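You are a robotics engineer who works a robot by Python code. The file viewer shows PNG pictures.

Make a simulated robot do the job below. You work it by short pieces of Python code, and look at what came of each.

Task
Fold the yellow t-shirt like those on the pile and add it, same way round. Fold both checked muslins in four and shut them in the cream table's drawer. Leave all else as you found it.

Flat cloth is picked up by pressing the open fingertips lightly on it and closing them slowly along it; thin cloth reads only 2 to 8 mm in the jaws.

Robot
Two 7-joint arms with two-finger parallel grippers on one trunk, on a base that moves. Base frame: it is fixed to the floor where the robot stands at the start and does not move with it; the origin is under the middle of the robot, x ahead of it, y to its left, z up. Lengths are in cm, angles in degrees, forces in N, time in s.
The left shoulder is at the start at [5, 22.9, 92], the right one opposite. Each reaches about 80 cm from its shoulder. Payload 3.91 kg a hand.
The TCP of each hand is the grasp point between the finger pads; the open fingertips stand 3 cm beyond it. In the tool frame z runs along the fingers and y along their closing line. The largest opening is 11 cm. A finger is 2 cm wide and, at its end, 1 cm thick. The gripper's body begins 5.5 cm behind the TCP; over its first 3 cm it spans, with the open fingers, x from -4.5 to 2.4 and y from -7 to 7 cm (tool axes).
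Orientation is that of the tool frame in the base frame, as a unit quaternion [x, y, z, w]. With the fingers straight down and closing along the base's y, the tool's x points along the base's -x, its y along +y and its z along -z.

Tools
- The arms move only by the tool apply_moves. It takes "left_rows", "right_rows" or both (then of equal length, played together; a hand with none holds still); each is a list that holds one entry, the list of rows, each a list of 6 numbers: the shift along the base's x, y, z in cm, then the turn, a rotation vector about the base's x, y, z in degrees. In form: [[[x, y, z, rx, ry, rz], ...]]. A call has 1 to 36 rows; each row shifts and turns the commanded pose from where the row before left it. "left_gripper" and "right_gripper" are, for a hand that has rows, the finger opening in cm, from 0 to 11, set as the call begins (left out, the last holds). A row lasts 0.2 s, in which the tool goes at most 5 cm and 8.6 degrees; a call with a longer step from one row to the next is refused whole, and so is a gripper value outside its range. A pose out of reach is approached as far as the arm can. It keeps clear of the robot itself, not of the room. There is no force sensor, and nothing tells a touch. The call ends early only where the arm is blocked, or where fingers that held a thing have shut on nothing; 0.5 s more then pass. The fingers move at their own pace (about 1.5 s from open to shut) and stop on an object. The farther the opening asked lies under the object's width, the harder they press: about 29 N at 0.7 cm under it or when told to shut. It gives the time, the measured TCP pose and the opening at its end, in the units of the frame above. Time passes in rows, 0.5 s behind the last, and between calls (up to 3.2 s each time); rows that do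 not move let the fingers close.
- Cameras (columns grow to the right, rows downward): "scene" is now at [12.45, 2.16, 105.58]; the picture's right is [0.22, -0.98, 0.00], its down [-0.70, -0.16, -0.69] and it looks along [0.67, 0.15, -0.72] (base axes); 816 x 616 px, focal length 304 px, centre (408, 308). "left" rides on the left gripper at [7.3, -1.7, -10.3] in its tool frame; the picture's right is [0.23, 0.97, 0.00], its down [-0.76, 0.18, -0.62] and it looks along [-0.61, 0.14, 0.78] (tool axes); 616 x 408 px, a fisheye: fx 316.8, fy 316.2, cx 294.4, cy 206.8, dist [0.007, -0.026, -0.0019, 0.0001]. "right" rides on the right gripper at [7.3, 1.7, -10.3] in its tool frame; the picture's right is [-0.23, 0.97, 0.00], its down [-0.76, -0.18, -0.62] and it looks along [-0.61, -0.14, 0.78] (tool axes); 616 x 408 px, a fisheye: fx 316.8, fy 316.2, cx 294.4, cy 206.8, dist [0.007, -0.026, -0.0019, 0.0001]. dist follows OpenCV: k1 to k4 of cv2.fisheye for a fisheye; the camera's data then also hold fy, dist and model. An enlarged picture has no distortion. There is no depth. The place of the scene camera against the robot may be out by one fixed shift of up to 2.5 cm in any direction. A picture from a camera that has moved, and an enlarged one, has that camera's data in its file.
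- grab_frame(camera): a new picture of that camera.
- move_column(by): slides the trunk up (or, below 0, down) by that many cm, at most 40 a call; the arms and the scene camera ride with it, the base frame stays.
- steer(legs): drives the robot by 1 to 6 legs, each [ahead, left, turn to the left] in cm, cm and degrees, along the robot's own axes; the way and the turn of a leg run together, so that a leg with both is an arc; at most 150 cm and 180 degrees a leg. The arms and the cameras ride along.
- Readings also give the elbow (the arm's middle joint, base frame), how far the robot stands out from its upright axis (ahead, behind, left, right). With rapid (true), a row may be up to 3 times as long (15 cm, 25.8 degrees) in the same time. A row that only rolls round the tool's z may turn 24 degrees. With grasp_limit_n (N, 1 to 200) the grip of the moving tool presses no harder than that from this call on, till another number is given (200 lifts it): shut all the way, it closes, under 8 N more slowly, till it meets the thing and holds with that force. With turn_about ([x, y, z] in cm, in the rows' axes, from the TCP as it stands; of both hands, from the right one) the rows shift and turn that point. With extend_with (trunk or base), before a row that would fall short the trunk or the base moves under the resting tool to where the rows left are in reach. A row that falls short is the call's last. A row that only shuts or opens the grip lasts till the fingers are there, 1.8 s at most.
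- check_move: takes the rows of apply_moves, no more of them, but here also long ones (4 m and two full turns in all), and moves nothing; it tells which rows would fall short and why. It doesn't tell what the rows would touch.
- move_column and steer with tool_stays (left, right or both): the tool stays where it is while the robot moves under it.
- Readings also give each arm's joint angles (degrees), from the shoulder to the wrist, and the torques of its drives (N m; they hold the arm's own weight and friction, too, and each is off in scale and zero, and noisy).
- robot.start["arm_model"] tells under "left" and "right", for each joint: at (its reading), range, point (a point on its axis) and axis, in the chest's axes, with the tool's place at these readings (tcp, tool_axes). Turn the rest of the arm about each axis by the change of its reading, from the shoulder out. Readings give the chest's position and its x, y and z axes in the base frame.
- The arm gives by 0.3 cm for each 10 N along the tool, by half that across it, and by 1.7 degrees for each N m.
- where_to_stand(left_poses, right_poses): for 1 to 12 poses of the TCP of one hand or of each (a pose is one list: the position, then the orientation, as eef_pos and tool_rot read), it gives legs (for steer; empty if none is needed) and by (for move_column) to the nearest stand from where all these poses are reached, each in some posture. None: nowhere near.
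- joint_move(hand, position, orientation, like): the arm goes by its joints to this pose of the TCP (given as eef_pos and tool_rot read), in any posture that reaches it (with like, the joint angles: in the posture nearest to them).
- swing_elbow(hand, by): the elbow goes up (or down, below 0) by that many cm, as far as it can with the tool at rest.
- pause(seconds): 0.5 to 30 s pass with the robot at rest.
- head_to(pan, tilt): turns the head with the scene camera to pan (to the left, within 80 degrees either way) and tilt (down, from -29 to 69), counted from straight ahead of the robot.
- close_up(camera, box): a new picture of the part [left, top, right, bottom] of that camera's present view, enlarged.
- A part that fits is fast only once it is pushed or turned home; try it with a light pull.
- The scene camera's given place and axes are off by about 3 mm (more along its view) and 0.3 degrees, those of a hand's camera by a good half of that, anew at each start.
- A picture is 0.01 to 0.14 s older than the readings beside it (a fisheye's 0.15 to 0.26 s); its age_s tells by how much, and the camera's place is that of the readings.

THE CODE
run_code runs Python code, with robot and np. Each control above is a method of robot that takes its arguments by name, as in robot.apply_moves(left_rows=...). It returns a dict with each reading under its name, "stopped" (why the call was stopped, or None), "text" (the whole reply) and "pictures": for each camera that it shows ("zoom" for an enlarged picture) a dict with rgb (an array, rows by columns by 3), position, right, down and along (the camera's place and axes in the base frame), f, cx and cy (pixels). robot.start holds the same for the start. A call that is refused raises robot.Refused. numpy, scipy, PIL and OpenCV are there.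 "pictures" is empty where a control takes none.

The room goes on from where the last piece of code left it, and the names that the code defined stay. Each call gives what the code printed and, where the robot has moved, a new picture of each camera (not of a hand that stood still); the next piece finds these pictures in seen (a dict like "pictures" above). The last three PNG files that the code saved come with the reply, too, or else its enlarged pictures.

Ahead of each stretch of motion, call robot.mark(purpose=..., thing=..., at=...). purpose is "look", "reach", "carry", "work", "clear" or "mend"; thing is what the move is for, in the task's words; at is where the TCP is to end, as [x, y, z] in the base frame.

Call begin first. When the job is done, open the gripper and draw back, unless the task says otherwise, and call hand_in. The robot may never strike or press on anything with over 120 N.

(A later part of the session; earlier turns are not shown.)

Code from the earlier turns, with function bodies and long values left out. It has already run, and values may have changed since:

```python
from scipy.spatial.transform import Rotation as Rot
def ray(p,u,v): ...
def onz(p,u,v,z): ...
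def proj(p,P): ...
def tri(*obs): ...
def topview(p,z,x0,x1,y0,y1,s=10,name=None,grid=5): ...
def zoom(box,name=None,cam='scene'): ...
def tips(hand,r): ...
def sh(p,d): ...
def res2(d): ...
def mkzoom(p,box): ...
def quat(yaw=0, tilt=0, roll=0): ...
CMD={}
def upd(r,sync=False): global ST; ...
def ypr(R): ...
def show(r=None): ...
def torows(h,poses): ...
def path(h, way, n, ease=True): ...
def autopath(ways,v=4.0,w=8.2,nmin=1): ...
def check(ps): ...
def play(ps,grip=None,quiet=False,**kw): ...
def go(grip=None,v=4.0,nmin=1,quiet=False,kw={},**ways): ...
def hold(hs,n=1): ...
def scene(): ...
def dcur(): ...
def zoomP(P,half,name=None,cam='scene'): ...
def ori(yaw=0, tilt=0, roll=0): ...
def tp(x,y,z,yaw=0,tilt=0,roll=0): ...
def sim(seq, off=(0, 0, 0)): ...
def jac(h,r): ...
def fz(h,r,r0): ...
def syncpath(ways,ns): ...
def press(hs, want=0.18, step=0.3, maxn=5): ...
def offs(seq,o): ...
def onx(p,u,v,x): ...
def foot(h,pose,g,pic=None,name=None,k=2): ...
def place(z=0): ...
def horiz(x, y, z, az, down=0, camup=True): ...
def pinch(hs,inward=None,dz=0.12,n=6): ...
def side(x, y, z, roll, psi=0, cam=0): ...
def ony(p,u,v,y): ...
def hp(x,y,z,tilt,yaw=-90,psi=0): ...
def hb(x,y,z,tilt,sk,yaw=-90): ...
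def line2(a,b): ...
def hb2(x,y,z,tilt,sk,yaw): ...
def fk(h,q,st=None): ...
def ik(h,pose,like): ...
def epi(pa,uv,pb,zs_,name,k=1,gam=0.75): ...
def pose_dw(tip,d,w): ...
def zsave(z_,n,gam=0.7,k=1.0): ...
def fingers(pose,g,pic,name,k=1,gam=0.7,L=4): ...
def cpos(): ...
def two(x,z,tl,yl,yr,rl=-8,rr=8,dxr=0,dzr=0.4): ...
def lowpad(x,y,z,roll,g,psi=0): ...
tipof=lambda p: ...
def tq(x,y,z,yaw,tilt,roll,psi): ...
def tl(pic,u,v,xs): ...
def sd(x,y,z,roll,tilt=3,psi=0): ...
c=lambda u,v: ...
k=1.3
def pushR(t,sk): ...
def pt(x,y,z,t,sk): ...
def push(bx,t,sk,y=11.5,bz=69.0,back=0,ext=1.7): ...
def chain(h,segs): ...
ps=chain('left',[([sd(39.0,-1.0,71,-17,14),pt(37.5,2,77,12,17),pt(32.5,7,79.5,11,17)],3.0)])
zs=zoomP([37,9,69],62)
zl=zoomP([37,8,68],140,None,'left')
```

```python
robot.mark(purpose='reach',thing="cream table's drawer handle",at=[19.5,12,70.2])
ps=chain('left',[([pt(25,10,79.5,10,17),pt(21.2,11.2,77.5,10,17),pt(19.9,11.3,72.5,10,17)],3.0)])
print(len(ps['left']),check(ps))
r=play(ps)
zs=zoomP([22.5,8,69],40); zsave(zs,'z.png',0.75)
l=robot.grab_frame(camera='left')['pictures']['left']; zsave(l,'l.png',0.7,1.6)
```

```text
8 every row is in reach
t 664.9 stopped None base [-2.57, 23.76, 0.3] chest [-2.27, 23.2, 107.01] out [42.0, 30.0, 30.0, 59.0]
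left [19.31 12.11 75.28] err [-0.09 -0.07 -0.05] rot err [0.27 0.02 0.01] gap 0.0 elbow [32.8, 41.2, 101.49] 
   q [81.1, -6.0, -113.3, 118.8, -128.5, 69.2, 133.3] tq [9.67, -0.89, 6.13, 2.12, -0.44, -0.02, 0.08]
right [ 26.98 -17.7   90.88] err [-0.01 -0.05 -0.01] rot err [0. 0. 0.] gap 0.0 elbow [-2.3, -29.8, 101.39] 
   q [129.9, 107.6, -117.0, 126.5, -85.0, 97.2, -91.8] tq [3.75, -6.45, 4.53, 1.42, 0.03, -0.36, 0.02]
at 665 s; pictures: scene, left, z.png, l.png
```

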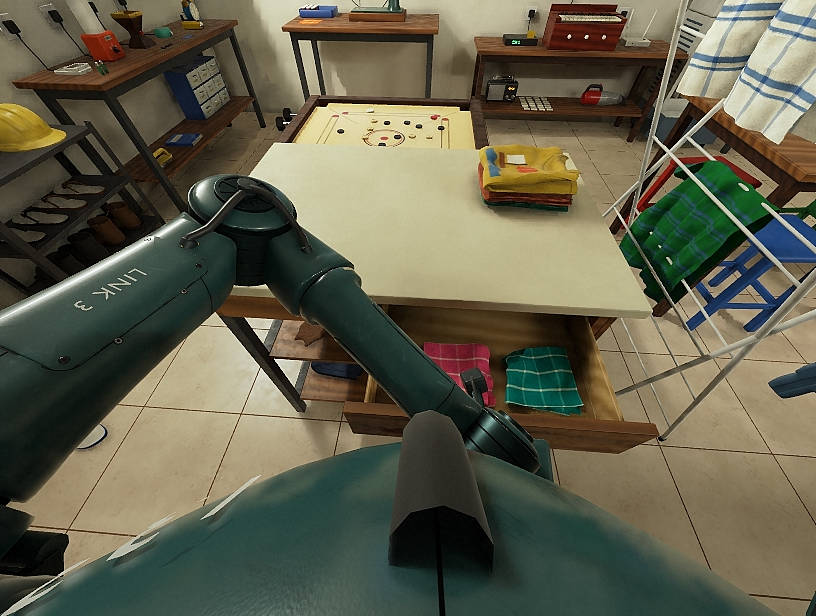

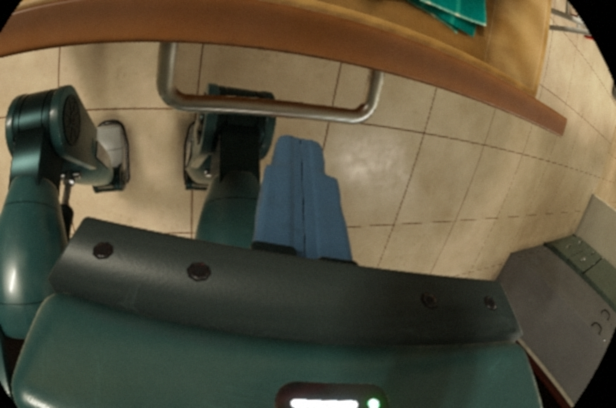

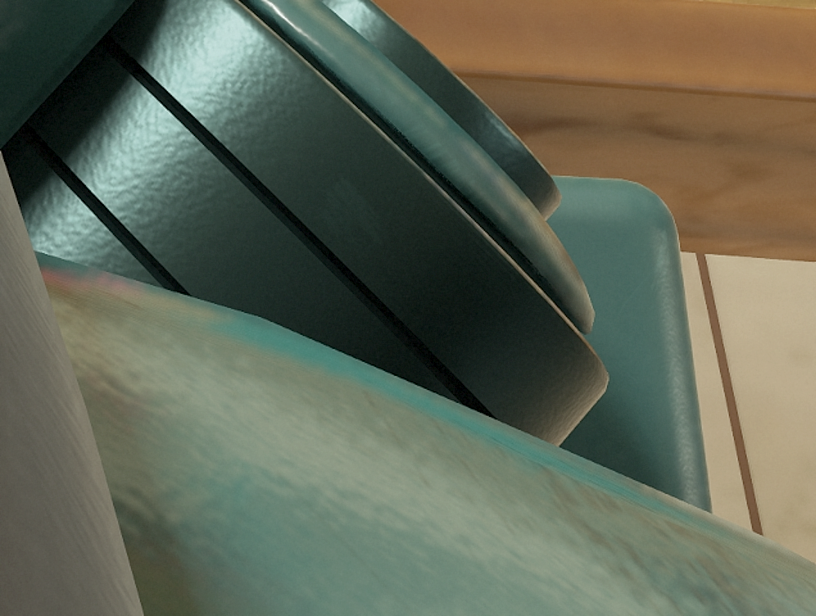

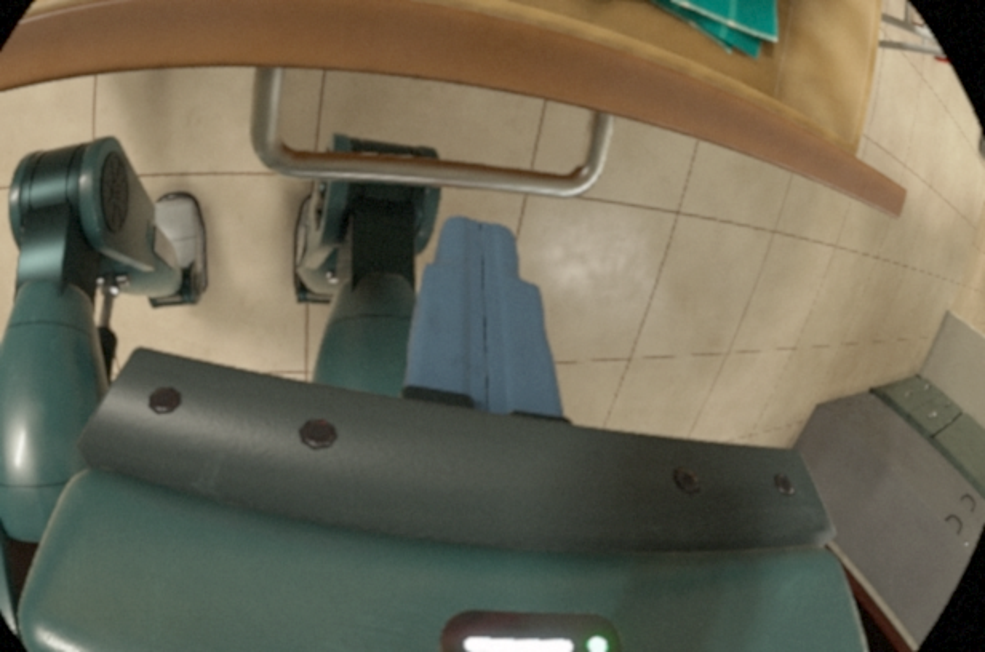

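```python
for b in [(290,162),(430,172),(570,184),(265,130),(602,140)]:
    print(b,[np.round(onz(l,b[0]/1.6,b[1]/1.6,zz),1) for zz in (68,69,70)])
for b in [(100,72),(400,70),(700,133),(900,214)]:
    print('panel',b,[np.round(onz(l,b[0]/1.6,b[1]/1.6,zz),1) for zz in (74,75,76)])
seq=[push(22.4,10,17,y=11.8,back=1.0),push(22.4,10,17,y=11.8),push(28,17,17,y=11.8),push(34,25,17,y=11.8),push(40,33,17,y=11.8),push(44.8,38,17,y=11.8),push(46.6,38,17,y=11.8)]
print(sim([{'left':p} for p in seq]))
for p in seq:
    M=p[1].as_matrix()
    print(np.round(tipof(p),1),'cam',np.round(p[0]+M@np.array([7.3,-1.7,-10.3]),1),[np.round(p[0]+M@np.array([2.4,y,z]),1) for y in(-7,7) for z in (-5.5,-8.5)])
```

```text
(290, 162) [array([21.1, 16.6, 68. ]), array([21.3, 16.6, 69. ]), array([21.5, 16.6, 70. ])]
(430, 172) [array([21.1, 11.5, 68. ]), array([21.3, 11.8, 69. ]), array([21.5, 12.1, 70. ])]
(570, 184) [array([21.2,  5.6, 68. ]), array([21.4,  6.2, 69. ]), array([21.6,  6.9, 70. ])]
(265, 130) [array([22.2, 17.6, 68. ]), array([22.4, 17.5, 69. ]), array([22.5, 17.5, 70. ])]
(602, 140) [array([23.3,  4.6, 68. ]), array([23.4,  5.3, 69. ]), array([23.5,  6. , 70. ])]
panel (100, 72) [array([24.6, 21.4, 74. ]), array([24.6, 21. , 75. ]), array([24.6, 20.6, 76. ])]
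panel (400, 70) [array([24.7, 14.4, 74. ]), array([24.7, 14.5, 75. ]), array([24.7, 14.7, 76. ])]
panel (700, 133) [array([24.8,  5.2, 74. ]), array([24.8,  6.1, 75. ]), array([24.8,  7.1, 76. ])]
panel (900, 214) [array([ 25. , -12.5,  74. ]), array([ 25., -10.,  75.]), array([25. , -7.5, 76. ])]
every row is in reach
[20.2 11.3 67.1] cam [25.3 16.8 80.4] [array([21.5, 20.5, 73.5]), array([21. , 21.4, 76.4]), array([20.8,  7.1, 77.6]), array([20.3,  8. , 80.4])]
[21.2 11.3 67.1] cam [26.3 16.8 80.4] [array([22.5, 20.5, 73.5]), array([22. , 21.4, 76.4]), array([21.8,  7.1, 77.6]), array([21.3,  8. , 80.4])]
[27.  11.3 67. ] cam [30.4 16.8 80.8] [array([27.6, 20.5, 73.5]), array([26.7, 21.4, 76.3]), array([26.4,  7.1, 77.4]), array([25.5,  8. , 80.2])]
[33.3 11.3 66.9] cam [34.8 16.8 81.1] [array([32.9, 20.5, 73.4]), array([31.7, 21.4, 76. ]), array([31.2,  7.1, 77.1]), array([30. ,  8. , 79.7])]
[39.6 11.3 66.8] cam [39.1 16.8 81. ] [array([38.3, 20.5, 73.2]), array([36.8, 21.4, 75.6]), array([36.1,  7.1, 76.7]), array([34.5,  8. , 79.1])]
[44.6 11.3 66.8] cam [42.8 16.8 80.9] [array([42.8, 20.5, 73.1]), array([41. , 21.4, 75.3]), array([40.2,  7.1, 76.3]), array([38.5,  8. , 78.6])]
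[46.4 11.3 66.8] cam [44.6 16.8 80.9] [array([44.6, 20.5, 73.1]), array([42.8, 21.4, 75.3]), array([42. ,  7.1, 76.3]), array([40.3,  8. , 78.6])]
at 665 s; pictures: scene
```

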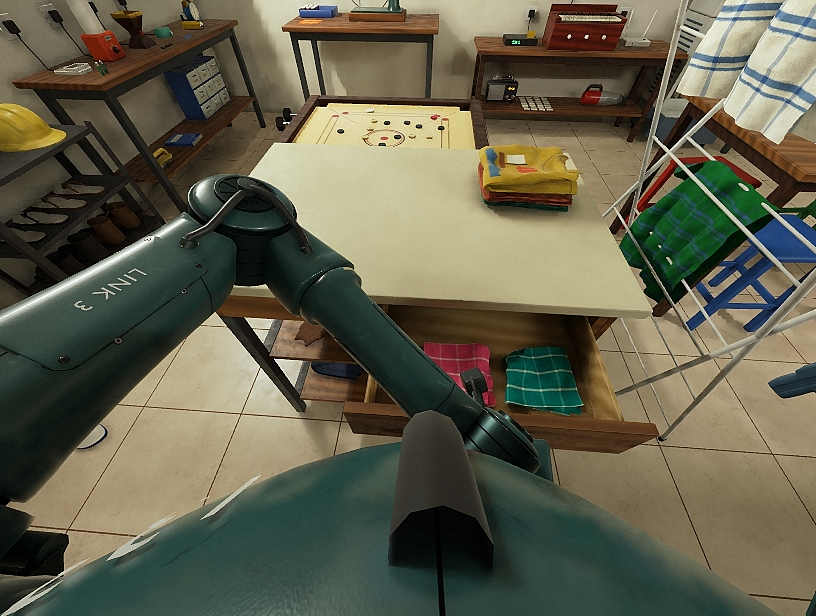

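```python
pa=chain('left',[([pt(18.9,11.3,70.5,10,17),push(21.3,10,17,y=11.8,back=0.9)],1.8)])
old=CMD['left'];CMD['left']=pa['left'][-1]
pb=chain('left',[([push(22.3,11,17,y=11.8)],0.7),([push(28,19,17,y=11.8),push(34,28,17,y=11.8),push(39,36,17,y=11.8),push(42.5,40,17,y=11.8)],1.5)])
CMD['left']=old
print(len(pa['left']),len(pb['left']),check({'left':pa['left']+pb['left']}))
```

```text
4 21 every row is in reach
at 665 s; pictures: scene
```

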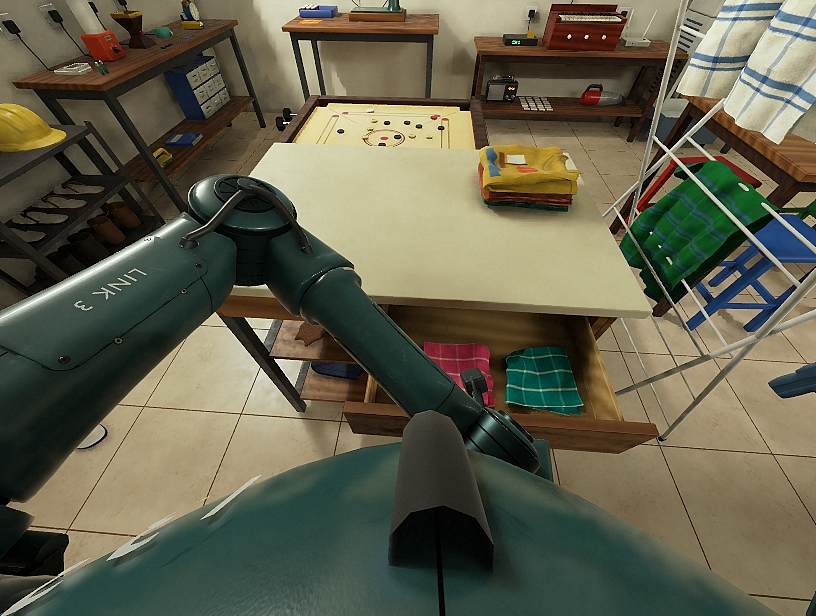

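```python
zs=zoomP([37,5,68],52); zsave(zs,'z.png',0.75)
topview(zs,67.8,27,46,-8,14,s=34,name='t.png',grid=2)
```

```text
at 665 s; pictures: z.png, t.png
```

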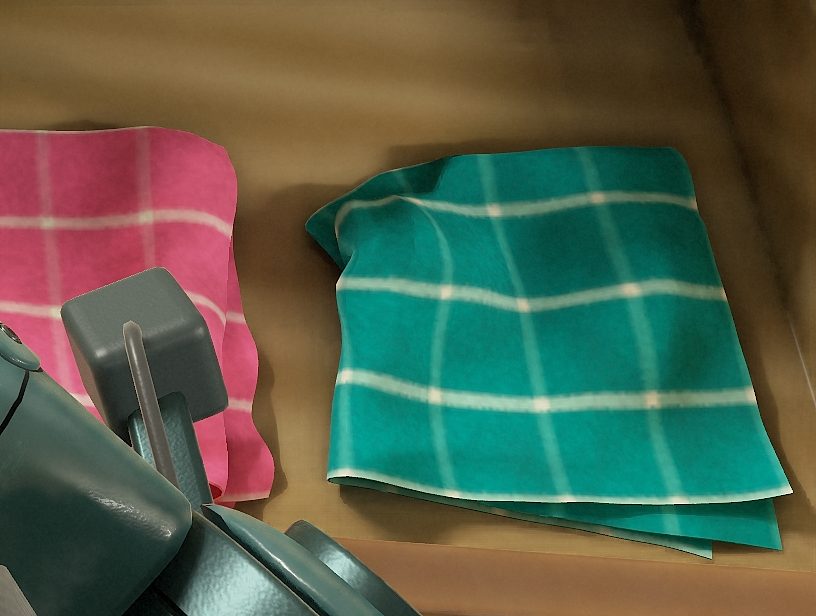

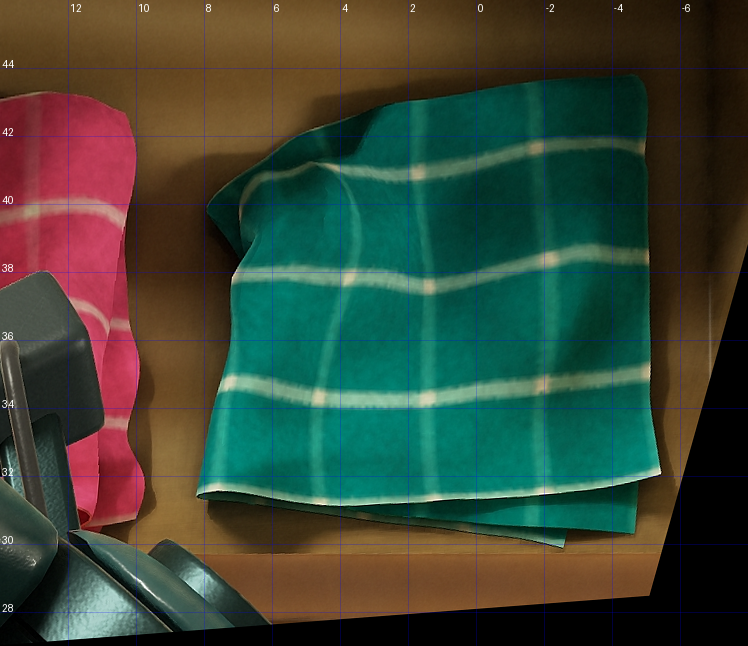

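```python
robot.mark(purpose='reach',thing="cream table's drawer handle",at=[float(v) for v in np.round(pa['left'][-1][0],1)])
r=play(pa,quiet=True)
if not r['stopped']:
    robot.mark(purpose='work',thing="cream table's drawer",at=[43.0,12.2,69.1])
    r=play(pb)
l=robot.grab_frame(camera='left')['pictures']['left']; zsave(l,'l.png',0.7,1.6)
```

```text
t 670.7 stopped None base [-2.58, 23.76, 0.3] chest [-2.31, 23.2, 107.09] out [45.0, 30.0, 30.0, 59.0]
left [39.83 12.01 68.92] err [-0.72 -0.17 -0.07] rot err [ 0.18  0.65 -0.08] gap 0.0 elbow [32.6, 41.69, 100.29] 
   q [79.5, -5.4, -126.5, 91.6, -154.7, 58.2, 127.4] tq [17.38, 2.06, 6.58, -4.56, -1.9, 1.47, 0.08]
right [ 26.94 -17.7   90.9 ] err [-0.05 -0.05  0.01] rot err [0. 0. 0.] gap 0.0 elbow [-2.29, -29.81, 101.51] 
   q [129.8, 107.7, -117.1, 126.6, -85.1, 97.1, -91.8] tq [4.04, -6.7, 4.31, 1.65, 0.02, -0.37, 0.09]
at 671 s; pictures: scene, left, l.png
```

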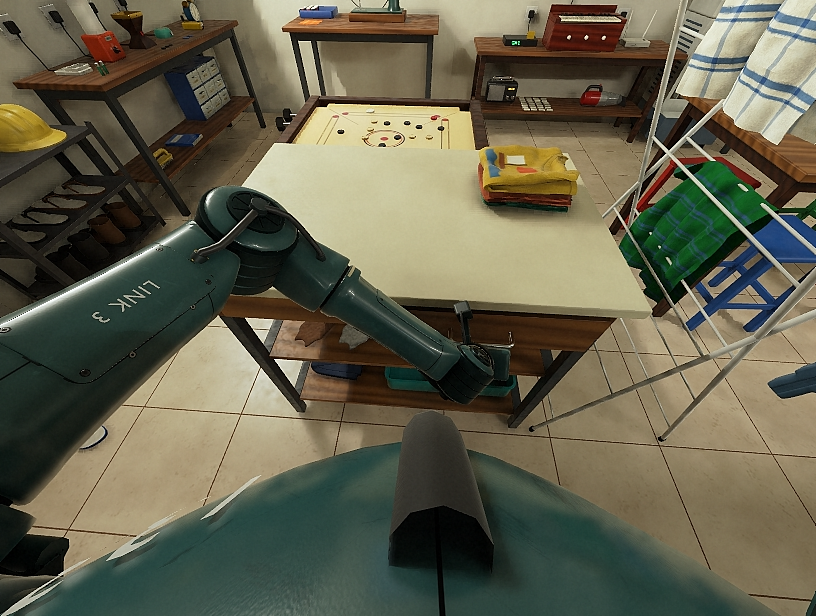

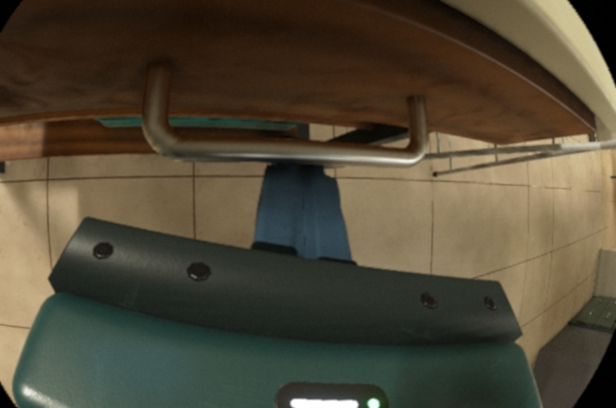

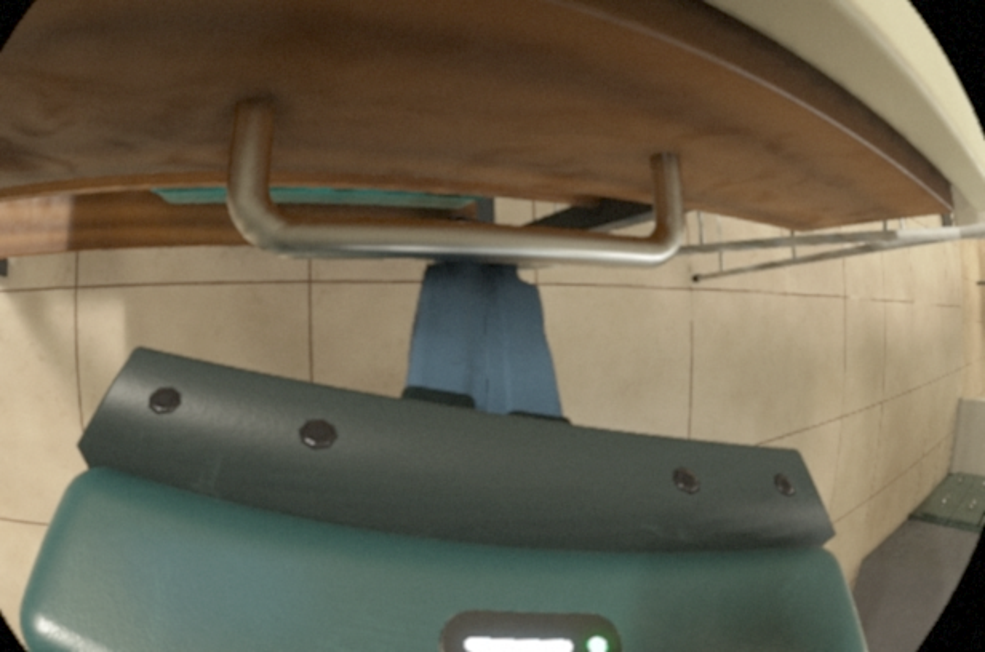

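```python
zs=zoomP([48,-6,70],40); zsave(zs,'z.png',0.6)
zs2=zoomP([48,30,70],45); zsave(zs2,'z2.png',0.6)
for b in [(290,238),(470,242),(640,250)]:
    print(b,[np.round(onz(l,b[0]/1.6,b[1]/1.6,zz),1) for zz in (68,69,70)])
for b in [(255,110),(665,160)]:
    print('root',b,[np.round(onz(l,b[0]/1.6,b[1]/1.6,zz),1) for zz in (68,69,70)])
for b in [(760,50),(900,150)]:
    print('table lower edge',b,[np.round(onz(l,b[0]/1.6,b[1]/1.6,zz),1) for zz in (75,76)])
```

```text
(290, 238) [array([41.5, 16.5, 68. ]), array([41.3, 16.5, 69. ]), array([41.2, 16.5, 70. ])]
(470, 242) [array([41.5, 11.7, 68. ]), array([41.4, 12.1, 69. ]), array([41.2, 12.5, 70. ])]
(640, 250) [array([41.7,  5.8, 68. ]), array([41.5,  6.6, 69. ]), array([41.3,  7.5, 70. ])]
root (255, 110) [array([44.9, 17.6, 68. ]), array([44.5, 17.5, 69. ]), array([44.1, 17.4, 70. ])]
root (665, 160) [array([45. ,  4.3, 68. ]), array([44.6,  5.3, 69. ]), array([44.2,  6.3, 70. ])]
table lower edge (760, 50) [array([45.3,  7.6, 75. ]), array([44.3,  9.2, 76. ])]
table lower edge (900, 150) [array([45.2, -1.2, 75. ]), array([44.2,  2. , 76. ])]
at 671 s; pictures: z.png, z2.png
```

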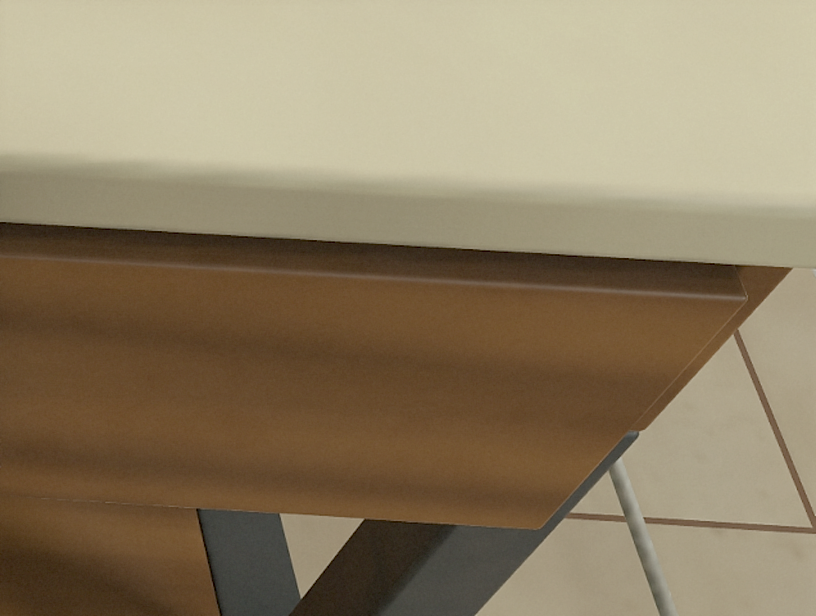

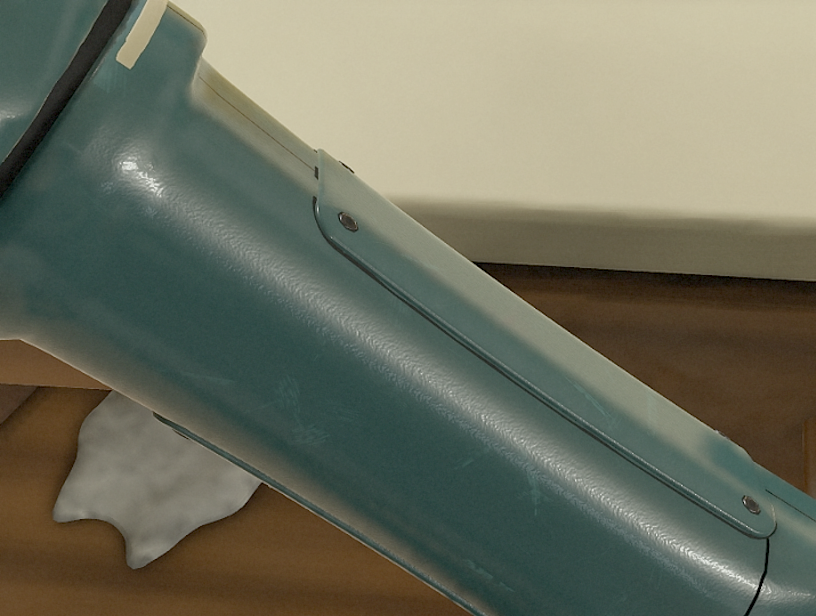

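```python
print([np.round(onz(zs,746,298,zz),2) for zz in (74.5,75,75.7)],[np.round(ony(zs,746,298,yy),2) for yy in (-10,)], np.round(ony(zs,541,529,-10),2))
ps=chain('left',[([push(45.4,44,17,y=11.8)],0.7)])
print(len(ps['left']),check(ps))
r=play(ps)
l=robot.grab_frame(camera='left')['pictures']['left']; zsave(l,'l.png',0.7,1.6)
zs=zoomP([48,-6,70],40); zsave(zs,'z.png',0.6)
```

```text
[array([ 45.69, -11.27,  74.5 ]), array([ 45.3 , -10.89,  75.  ]), array([ 44.76, -10.35,  75.7 ])] [array([ 44.41, -10.  ,  76.16])] [ 44.29 -10.    65.77]
6 every row is in reach
t 672.2 stopped None base [-2.58, 23.76, 0.3] chest [-2.32, 23.2, 107.03] out [48.0, 30.0, 30.0, 59.0]
left [42.76 12.02 68.75] err [-0.7  -0.16 -0.1 ] rot err [ 0.17  0.29 -0.05] gap 0.0 elbow [32.49, 41.4, 100.1] 
   q [79.1, -6.1, -127.8, 86.9, -158.1, 56.7, 127.6] tq [17.8, 1.44, 6.23, -4.17, -1.96, 1.36, -0.03]
right [ 26.94 -17.69  90.9 ] err [-0.05 -0.04  0.01] rot err [0. 0. 0.] gap 0.0 elbow [-2.28, -29.8, 101.4] 
   q [129.9, 107.7, -117.0, 126.5, -85.0, 97.2, -91.8] tq [3.91, -6.58, 4.14, 1.89, 0.04, -0.32, 0.11]
at 672 s; pictures: scene, left, l.png, z.png
```

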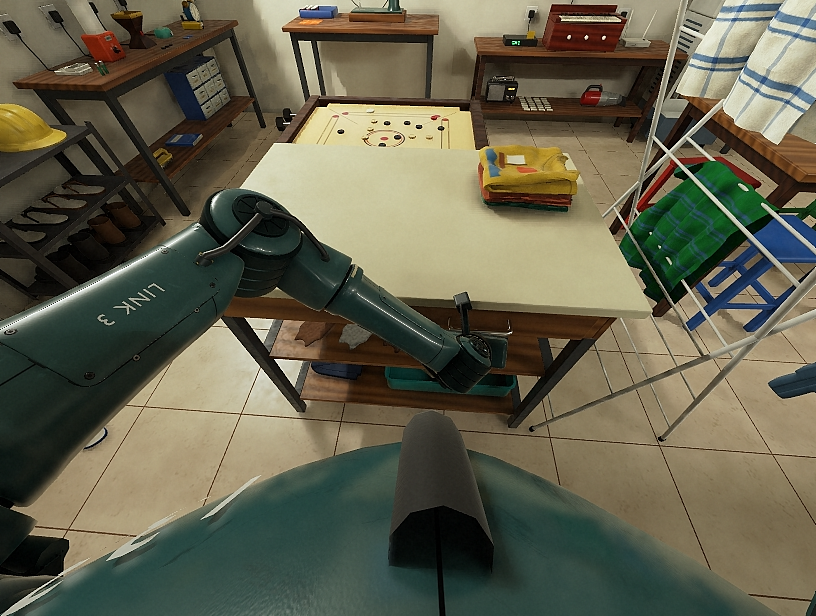

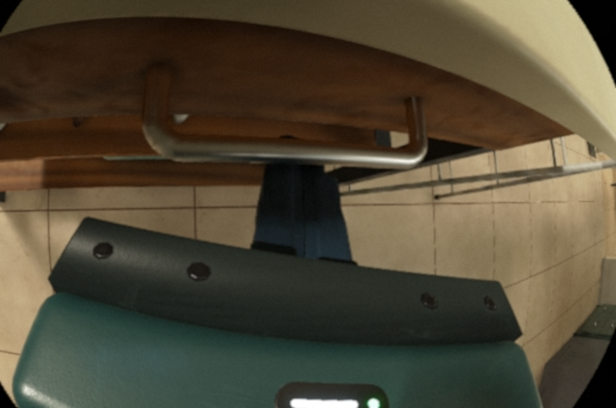

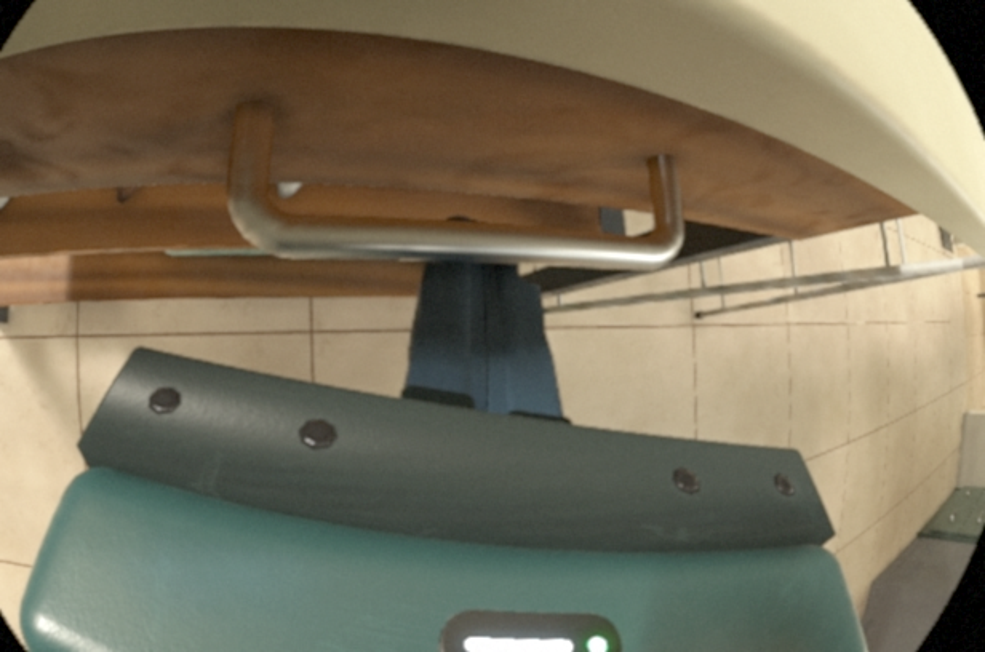

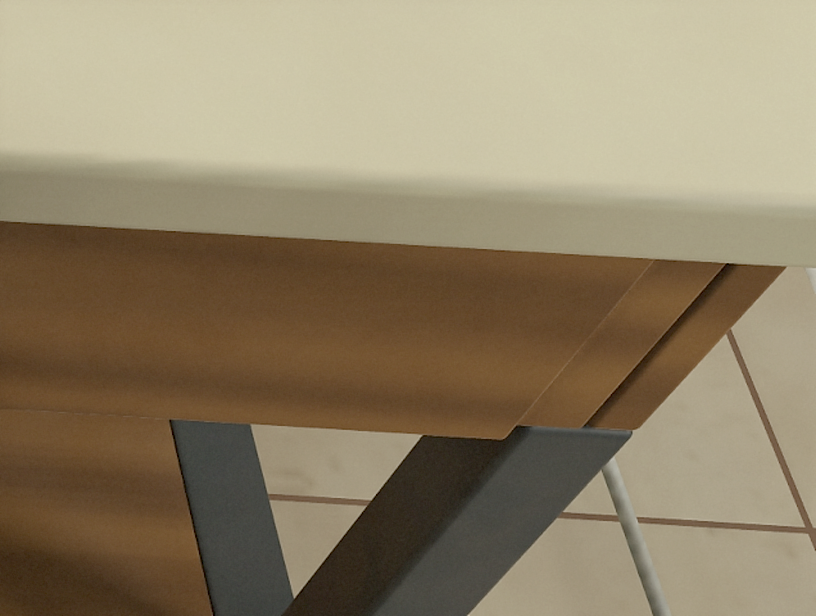

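```python
ps=chain('left',[([push(46.15,45,17,y=11.8)],0.3)])
r=play(ps)
zs=zoomP([48,-6,70],40); zsave(zs,'z.png',0.6)
```

```text
t 673.1 stopped None base [-2.58, 23.76, 0.3] chest [-2.37, 23.22, 107.04] out [49.0, 30.0, 30.0, 59.0]
left [43.24 12.02 68.72] err [-0.97 -0.16 -0.1 ] rot err [ 0.32  0.79 -0.16] gap 0.0 elbow [32.52, 41.4, 100.0] 
   q [78.9, -6.1, -127.8, 86.0, -158.5, 56.1, 127.2] tq [19.42, 2.85, 7.14, -6.7, -2.37, 1.25, -0.17]
right [ 26.9  -17.67  90.91] err [-0.09 -0.02  0.02] rot err [0. 0. 0.] gap 0.0 elbow [-2.28, -29.8, 101.4] 
   q [129.9, 107.6, -117.0, 126.5, -85.0, 97.2, -91.8] tq [3.17, -6.08, 4.61, 1.17, -0.03, -0.35, 0.04]
at 673 s; pictures: scene, left, z.png
```

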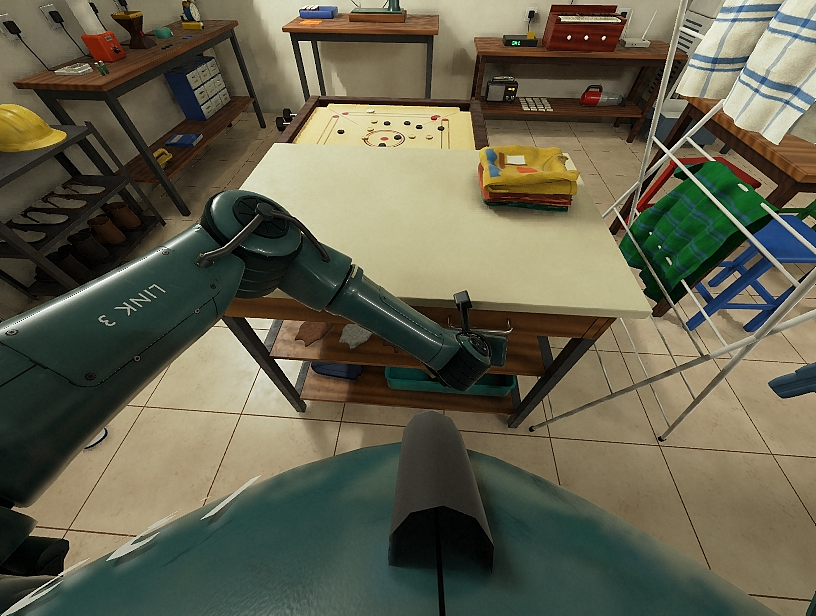

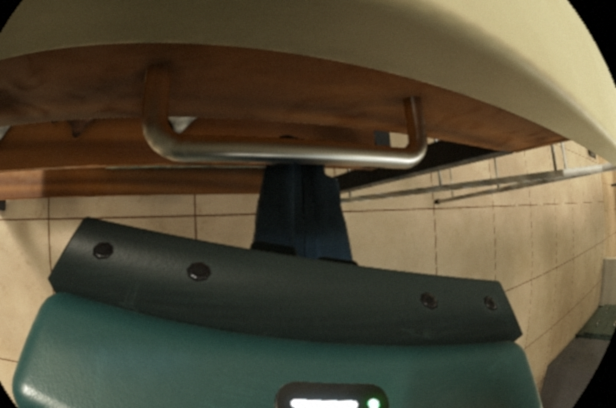

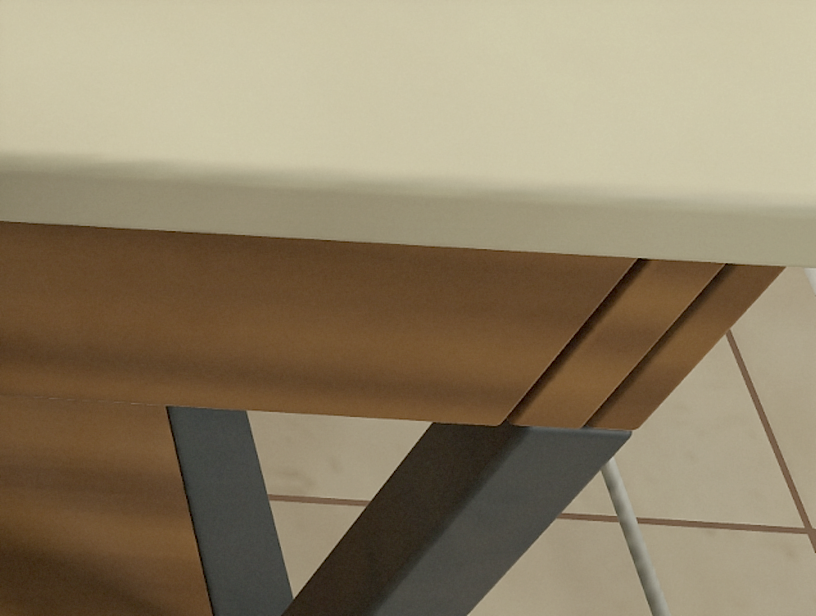

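```python
end=pt(30,20,82,25,12)
robot.mark(purpose='clear',thing="cream table's drawer",at=[float(v) for v in np.round(end[0],1)])
ps=chain('left',[([push(43.5,45,17,y=11.8)],1.4),([pt(36,13,70.5,40,17),end],3.5)])
ps['right']=[CMD['right']]*len(ps['left'])
print(len(ps['left']),check(ps))
r=play(ps,grip={'left':8,'right':8})
zs=zoomP([48,-6,70],40); zsave(zs,'z.png',0.6)
zp=zoomP([84,0,84],48); zsave(zp,'p.png',0.8)
```

```text
10 every row is in reach
t 675.7 stopped None base [-2.57, 23.75, 0.3] chest [-2.27, 23.18, 107.17] out [42.0, 30.0, 34.0, 59.0]
left [28.69 20.55 84.68] err [-0.07 -0.07  0.02] rot err [-0.   -0.33 -0.01] gap 7.99 elbow [33.2, 50.21, 111.09] 
   q [98.4, 10.7, -108.7, 131.4, -123.9, 75.4, 125.5] tq [10.23, 0.34, 5.43, 0.32, -0.67, 0.15, 0.12]
right [ 27.01 -17.69  90.86] err [ 0.02 -0.04 -0.03] rot err [0. 0. 0.] gap 8.02 elbow [-2.29, -29.82, 101.5] 
   q [129.8, 107.7, -117.2, 126.5, -85.2, 96.9, -91.9] tq [3.74, -6.23, 4.14, 2.14, -0.01, -0.34, 0.1]
at 676 s; pictures: scene, right, left, z.png, p.png
```

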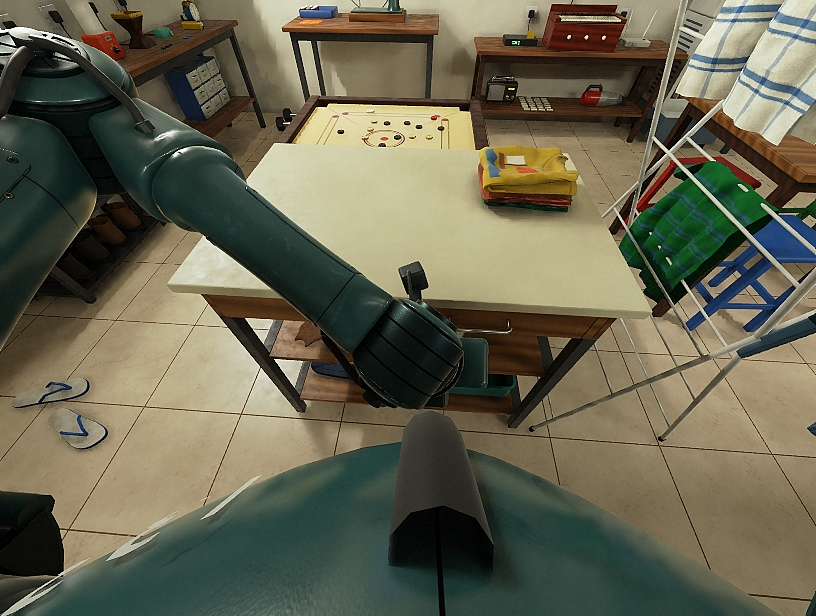

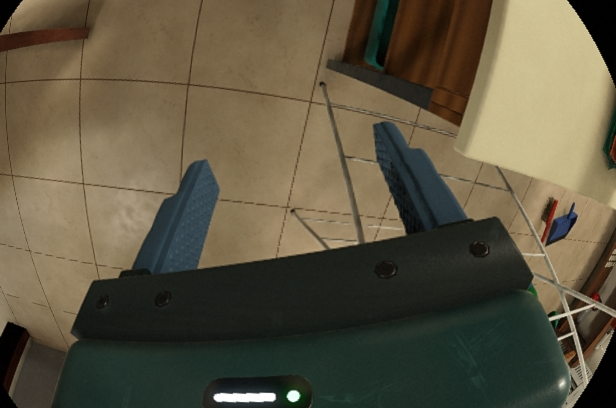

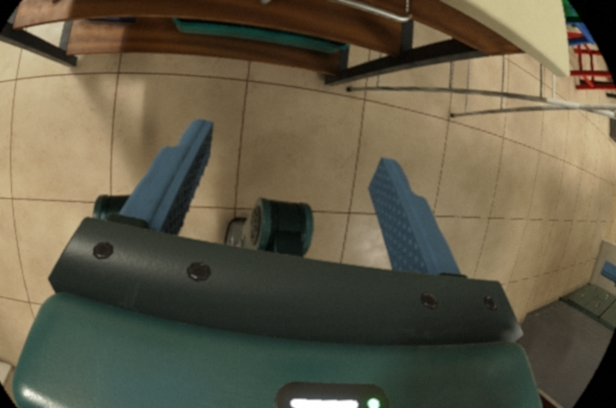

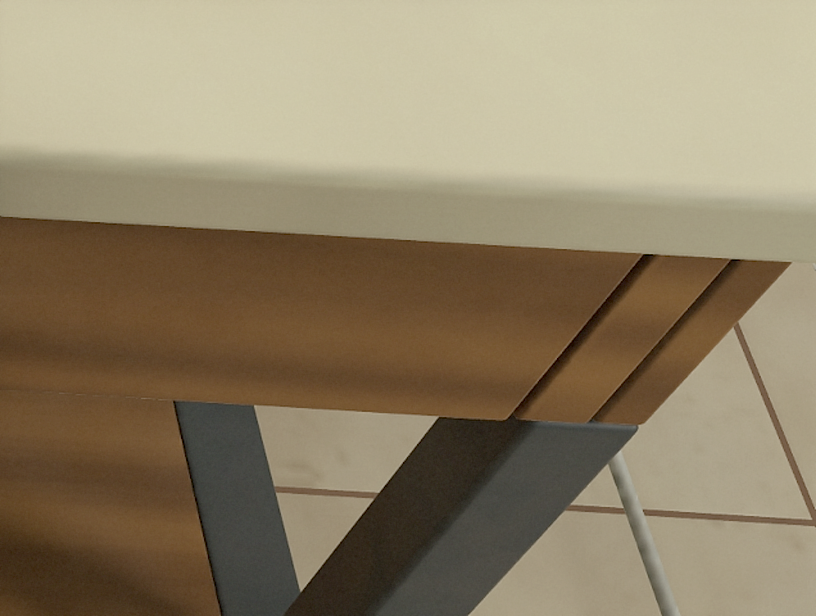

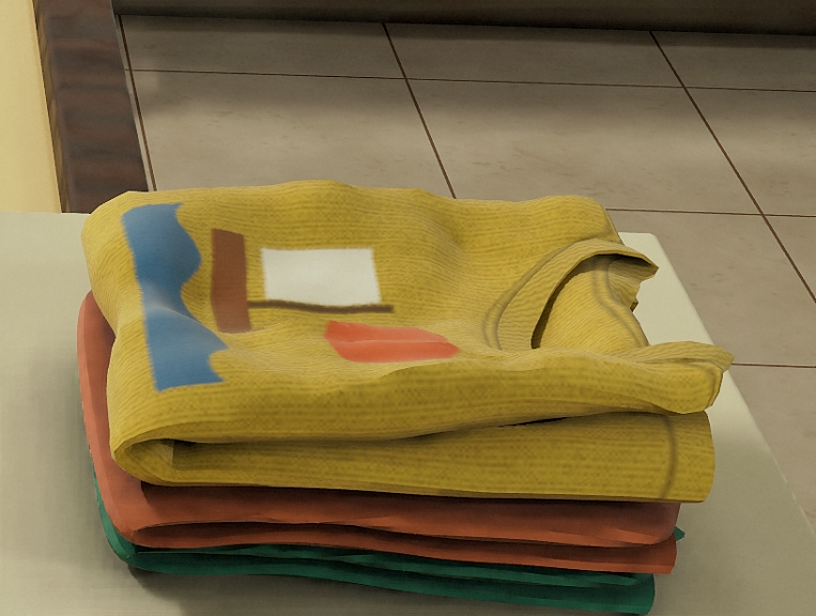

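Request:
hand_in()

```text
Handed in.
```

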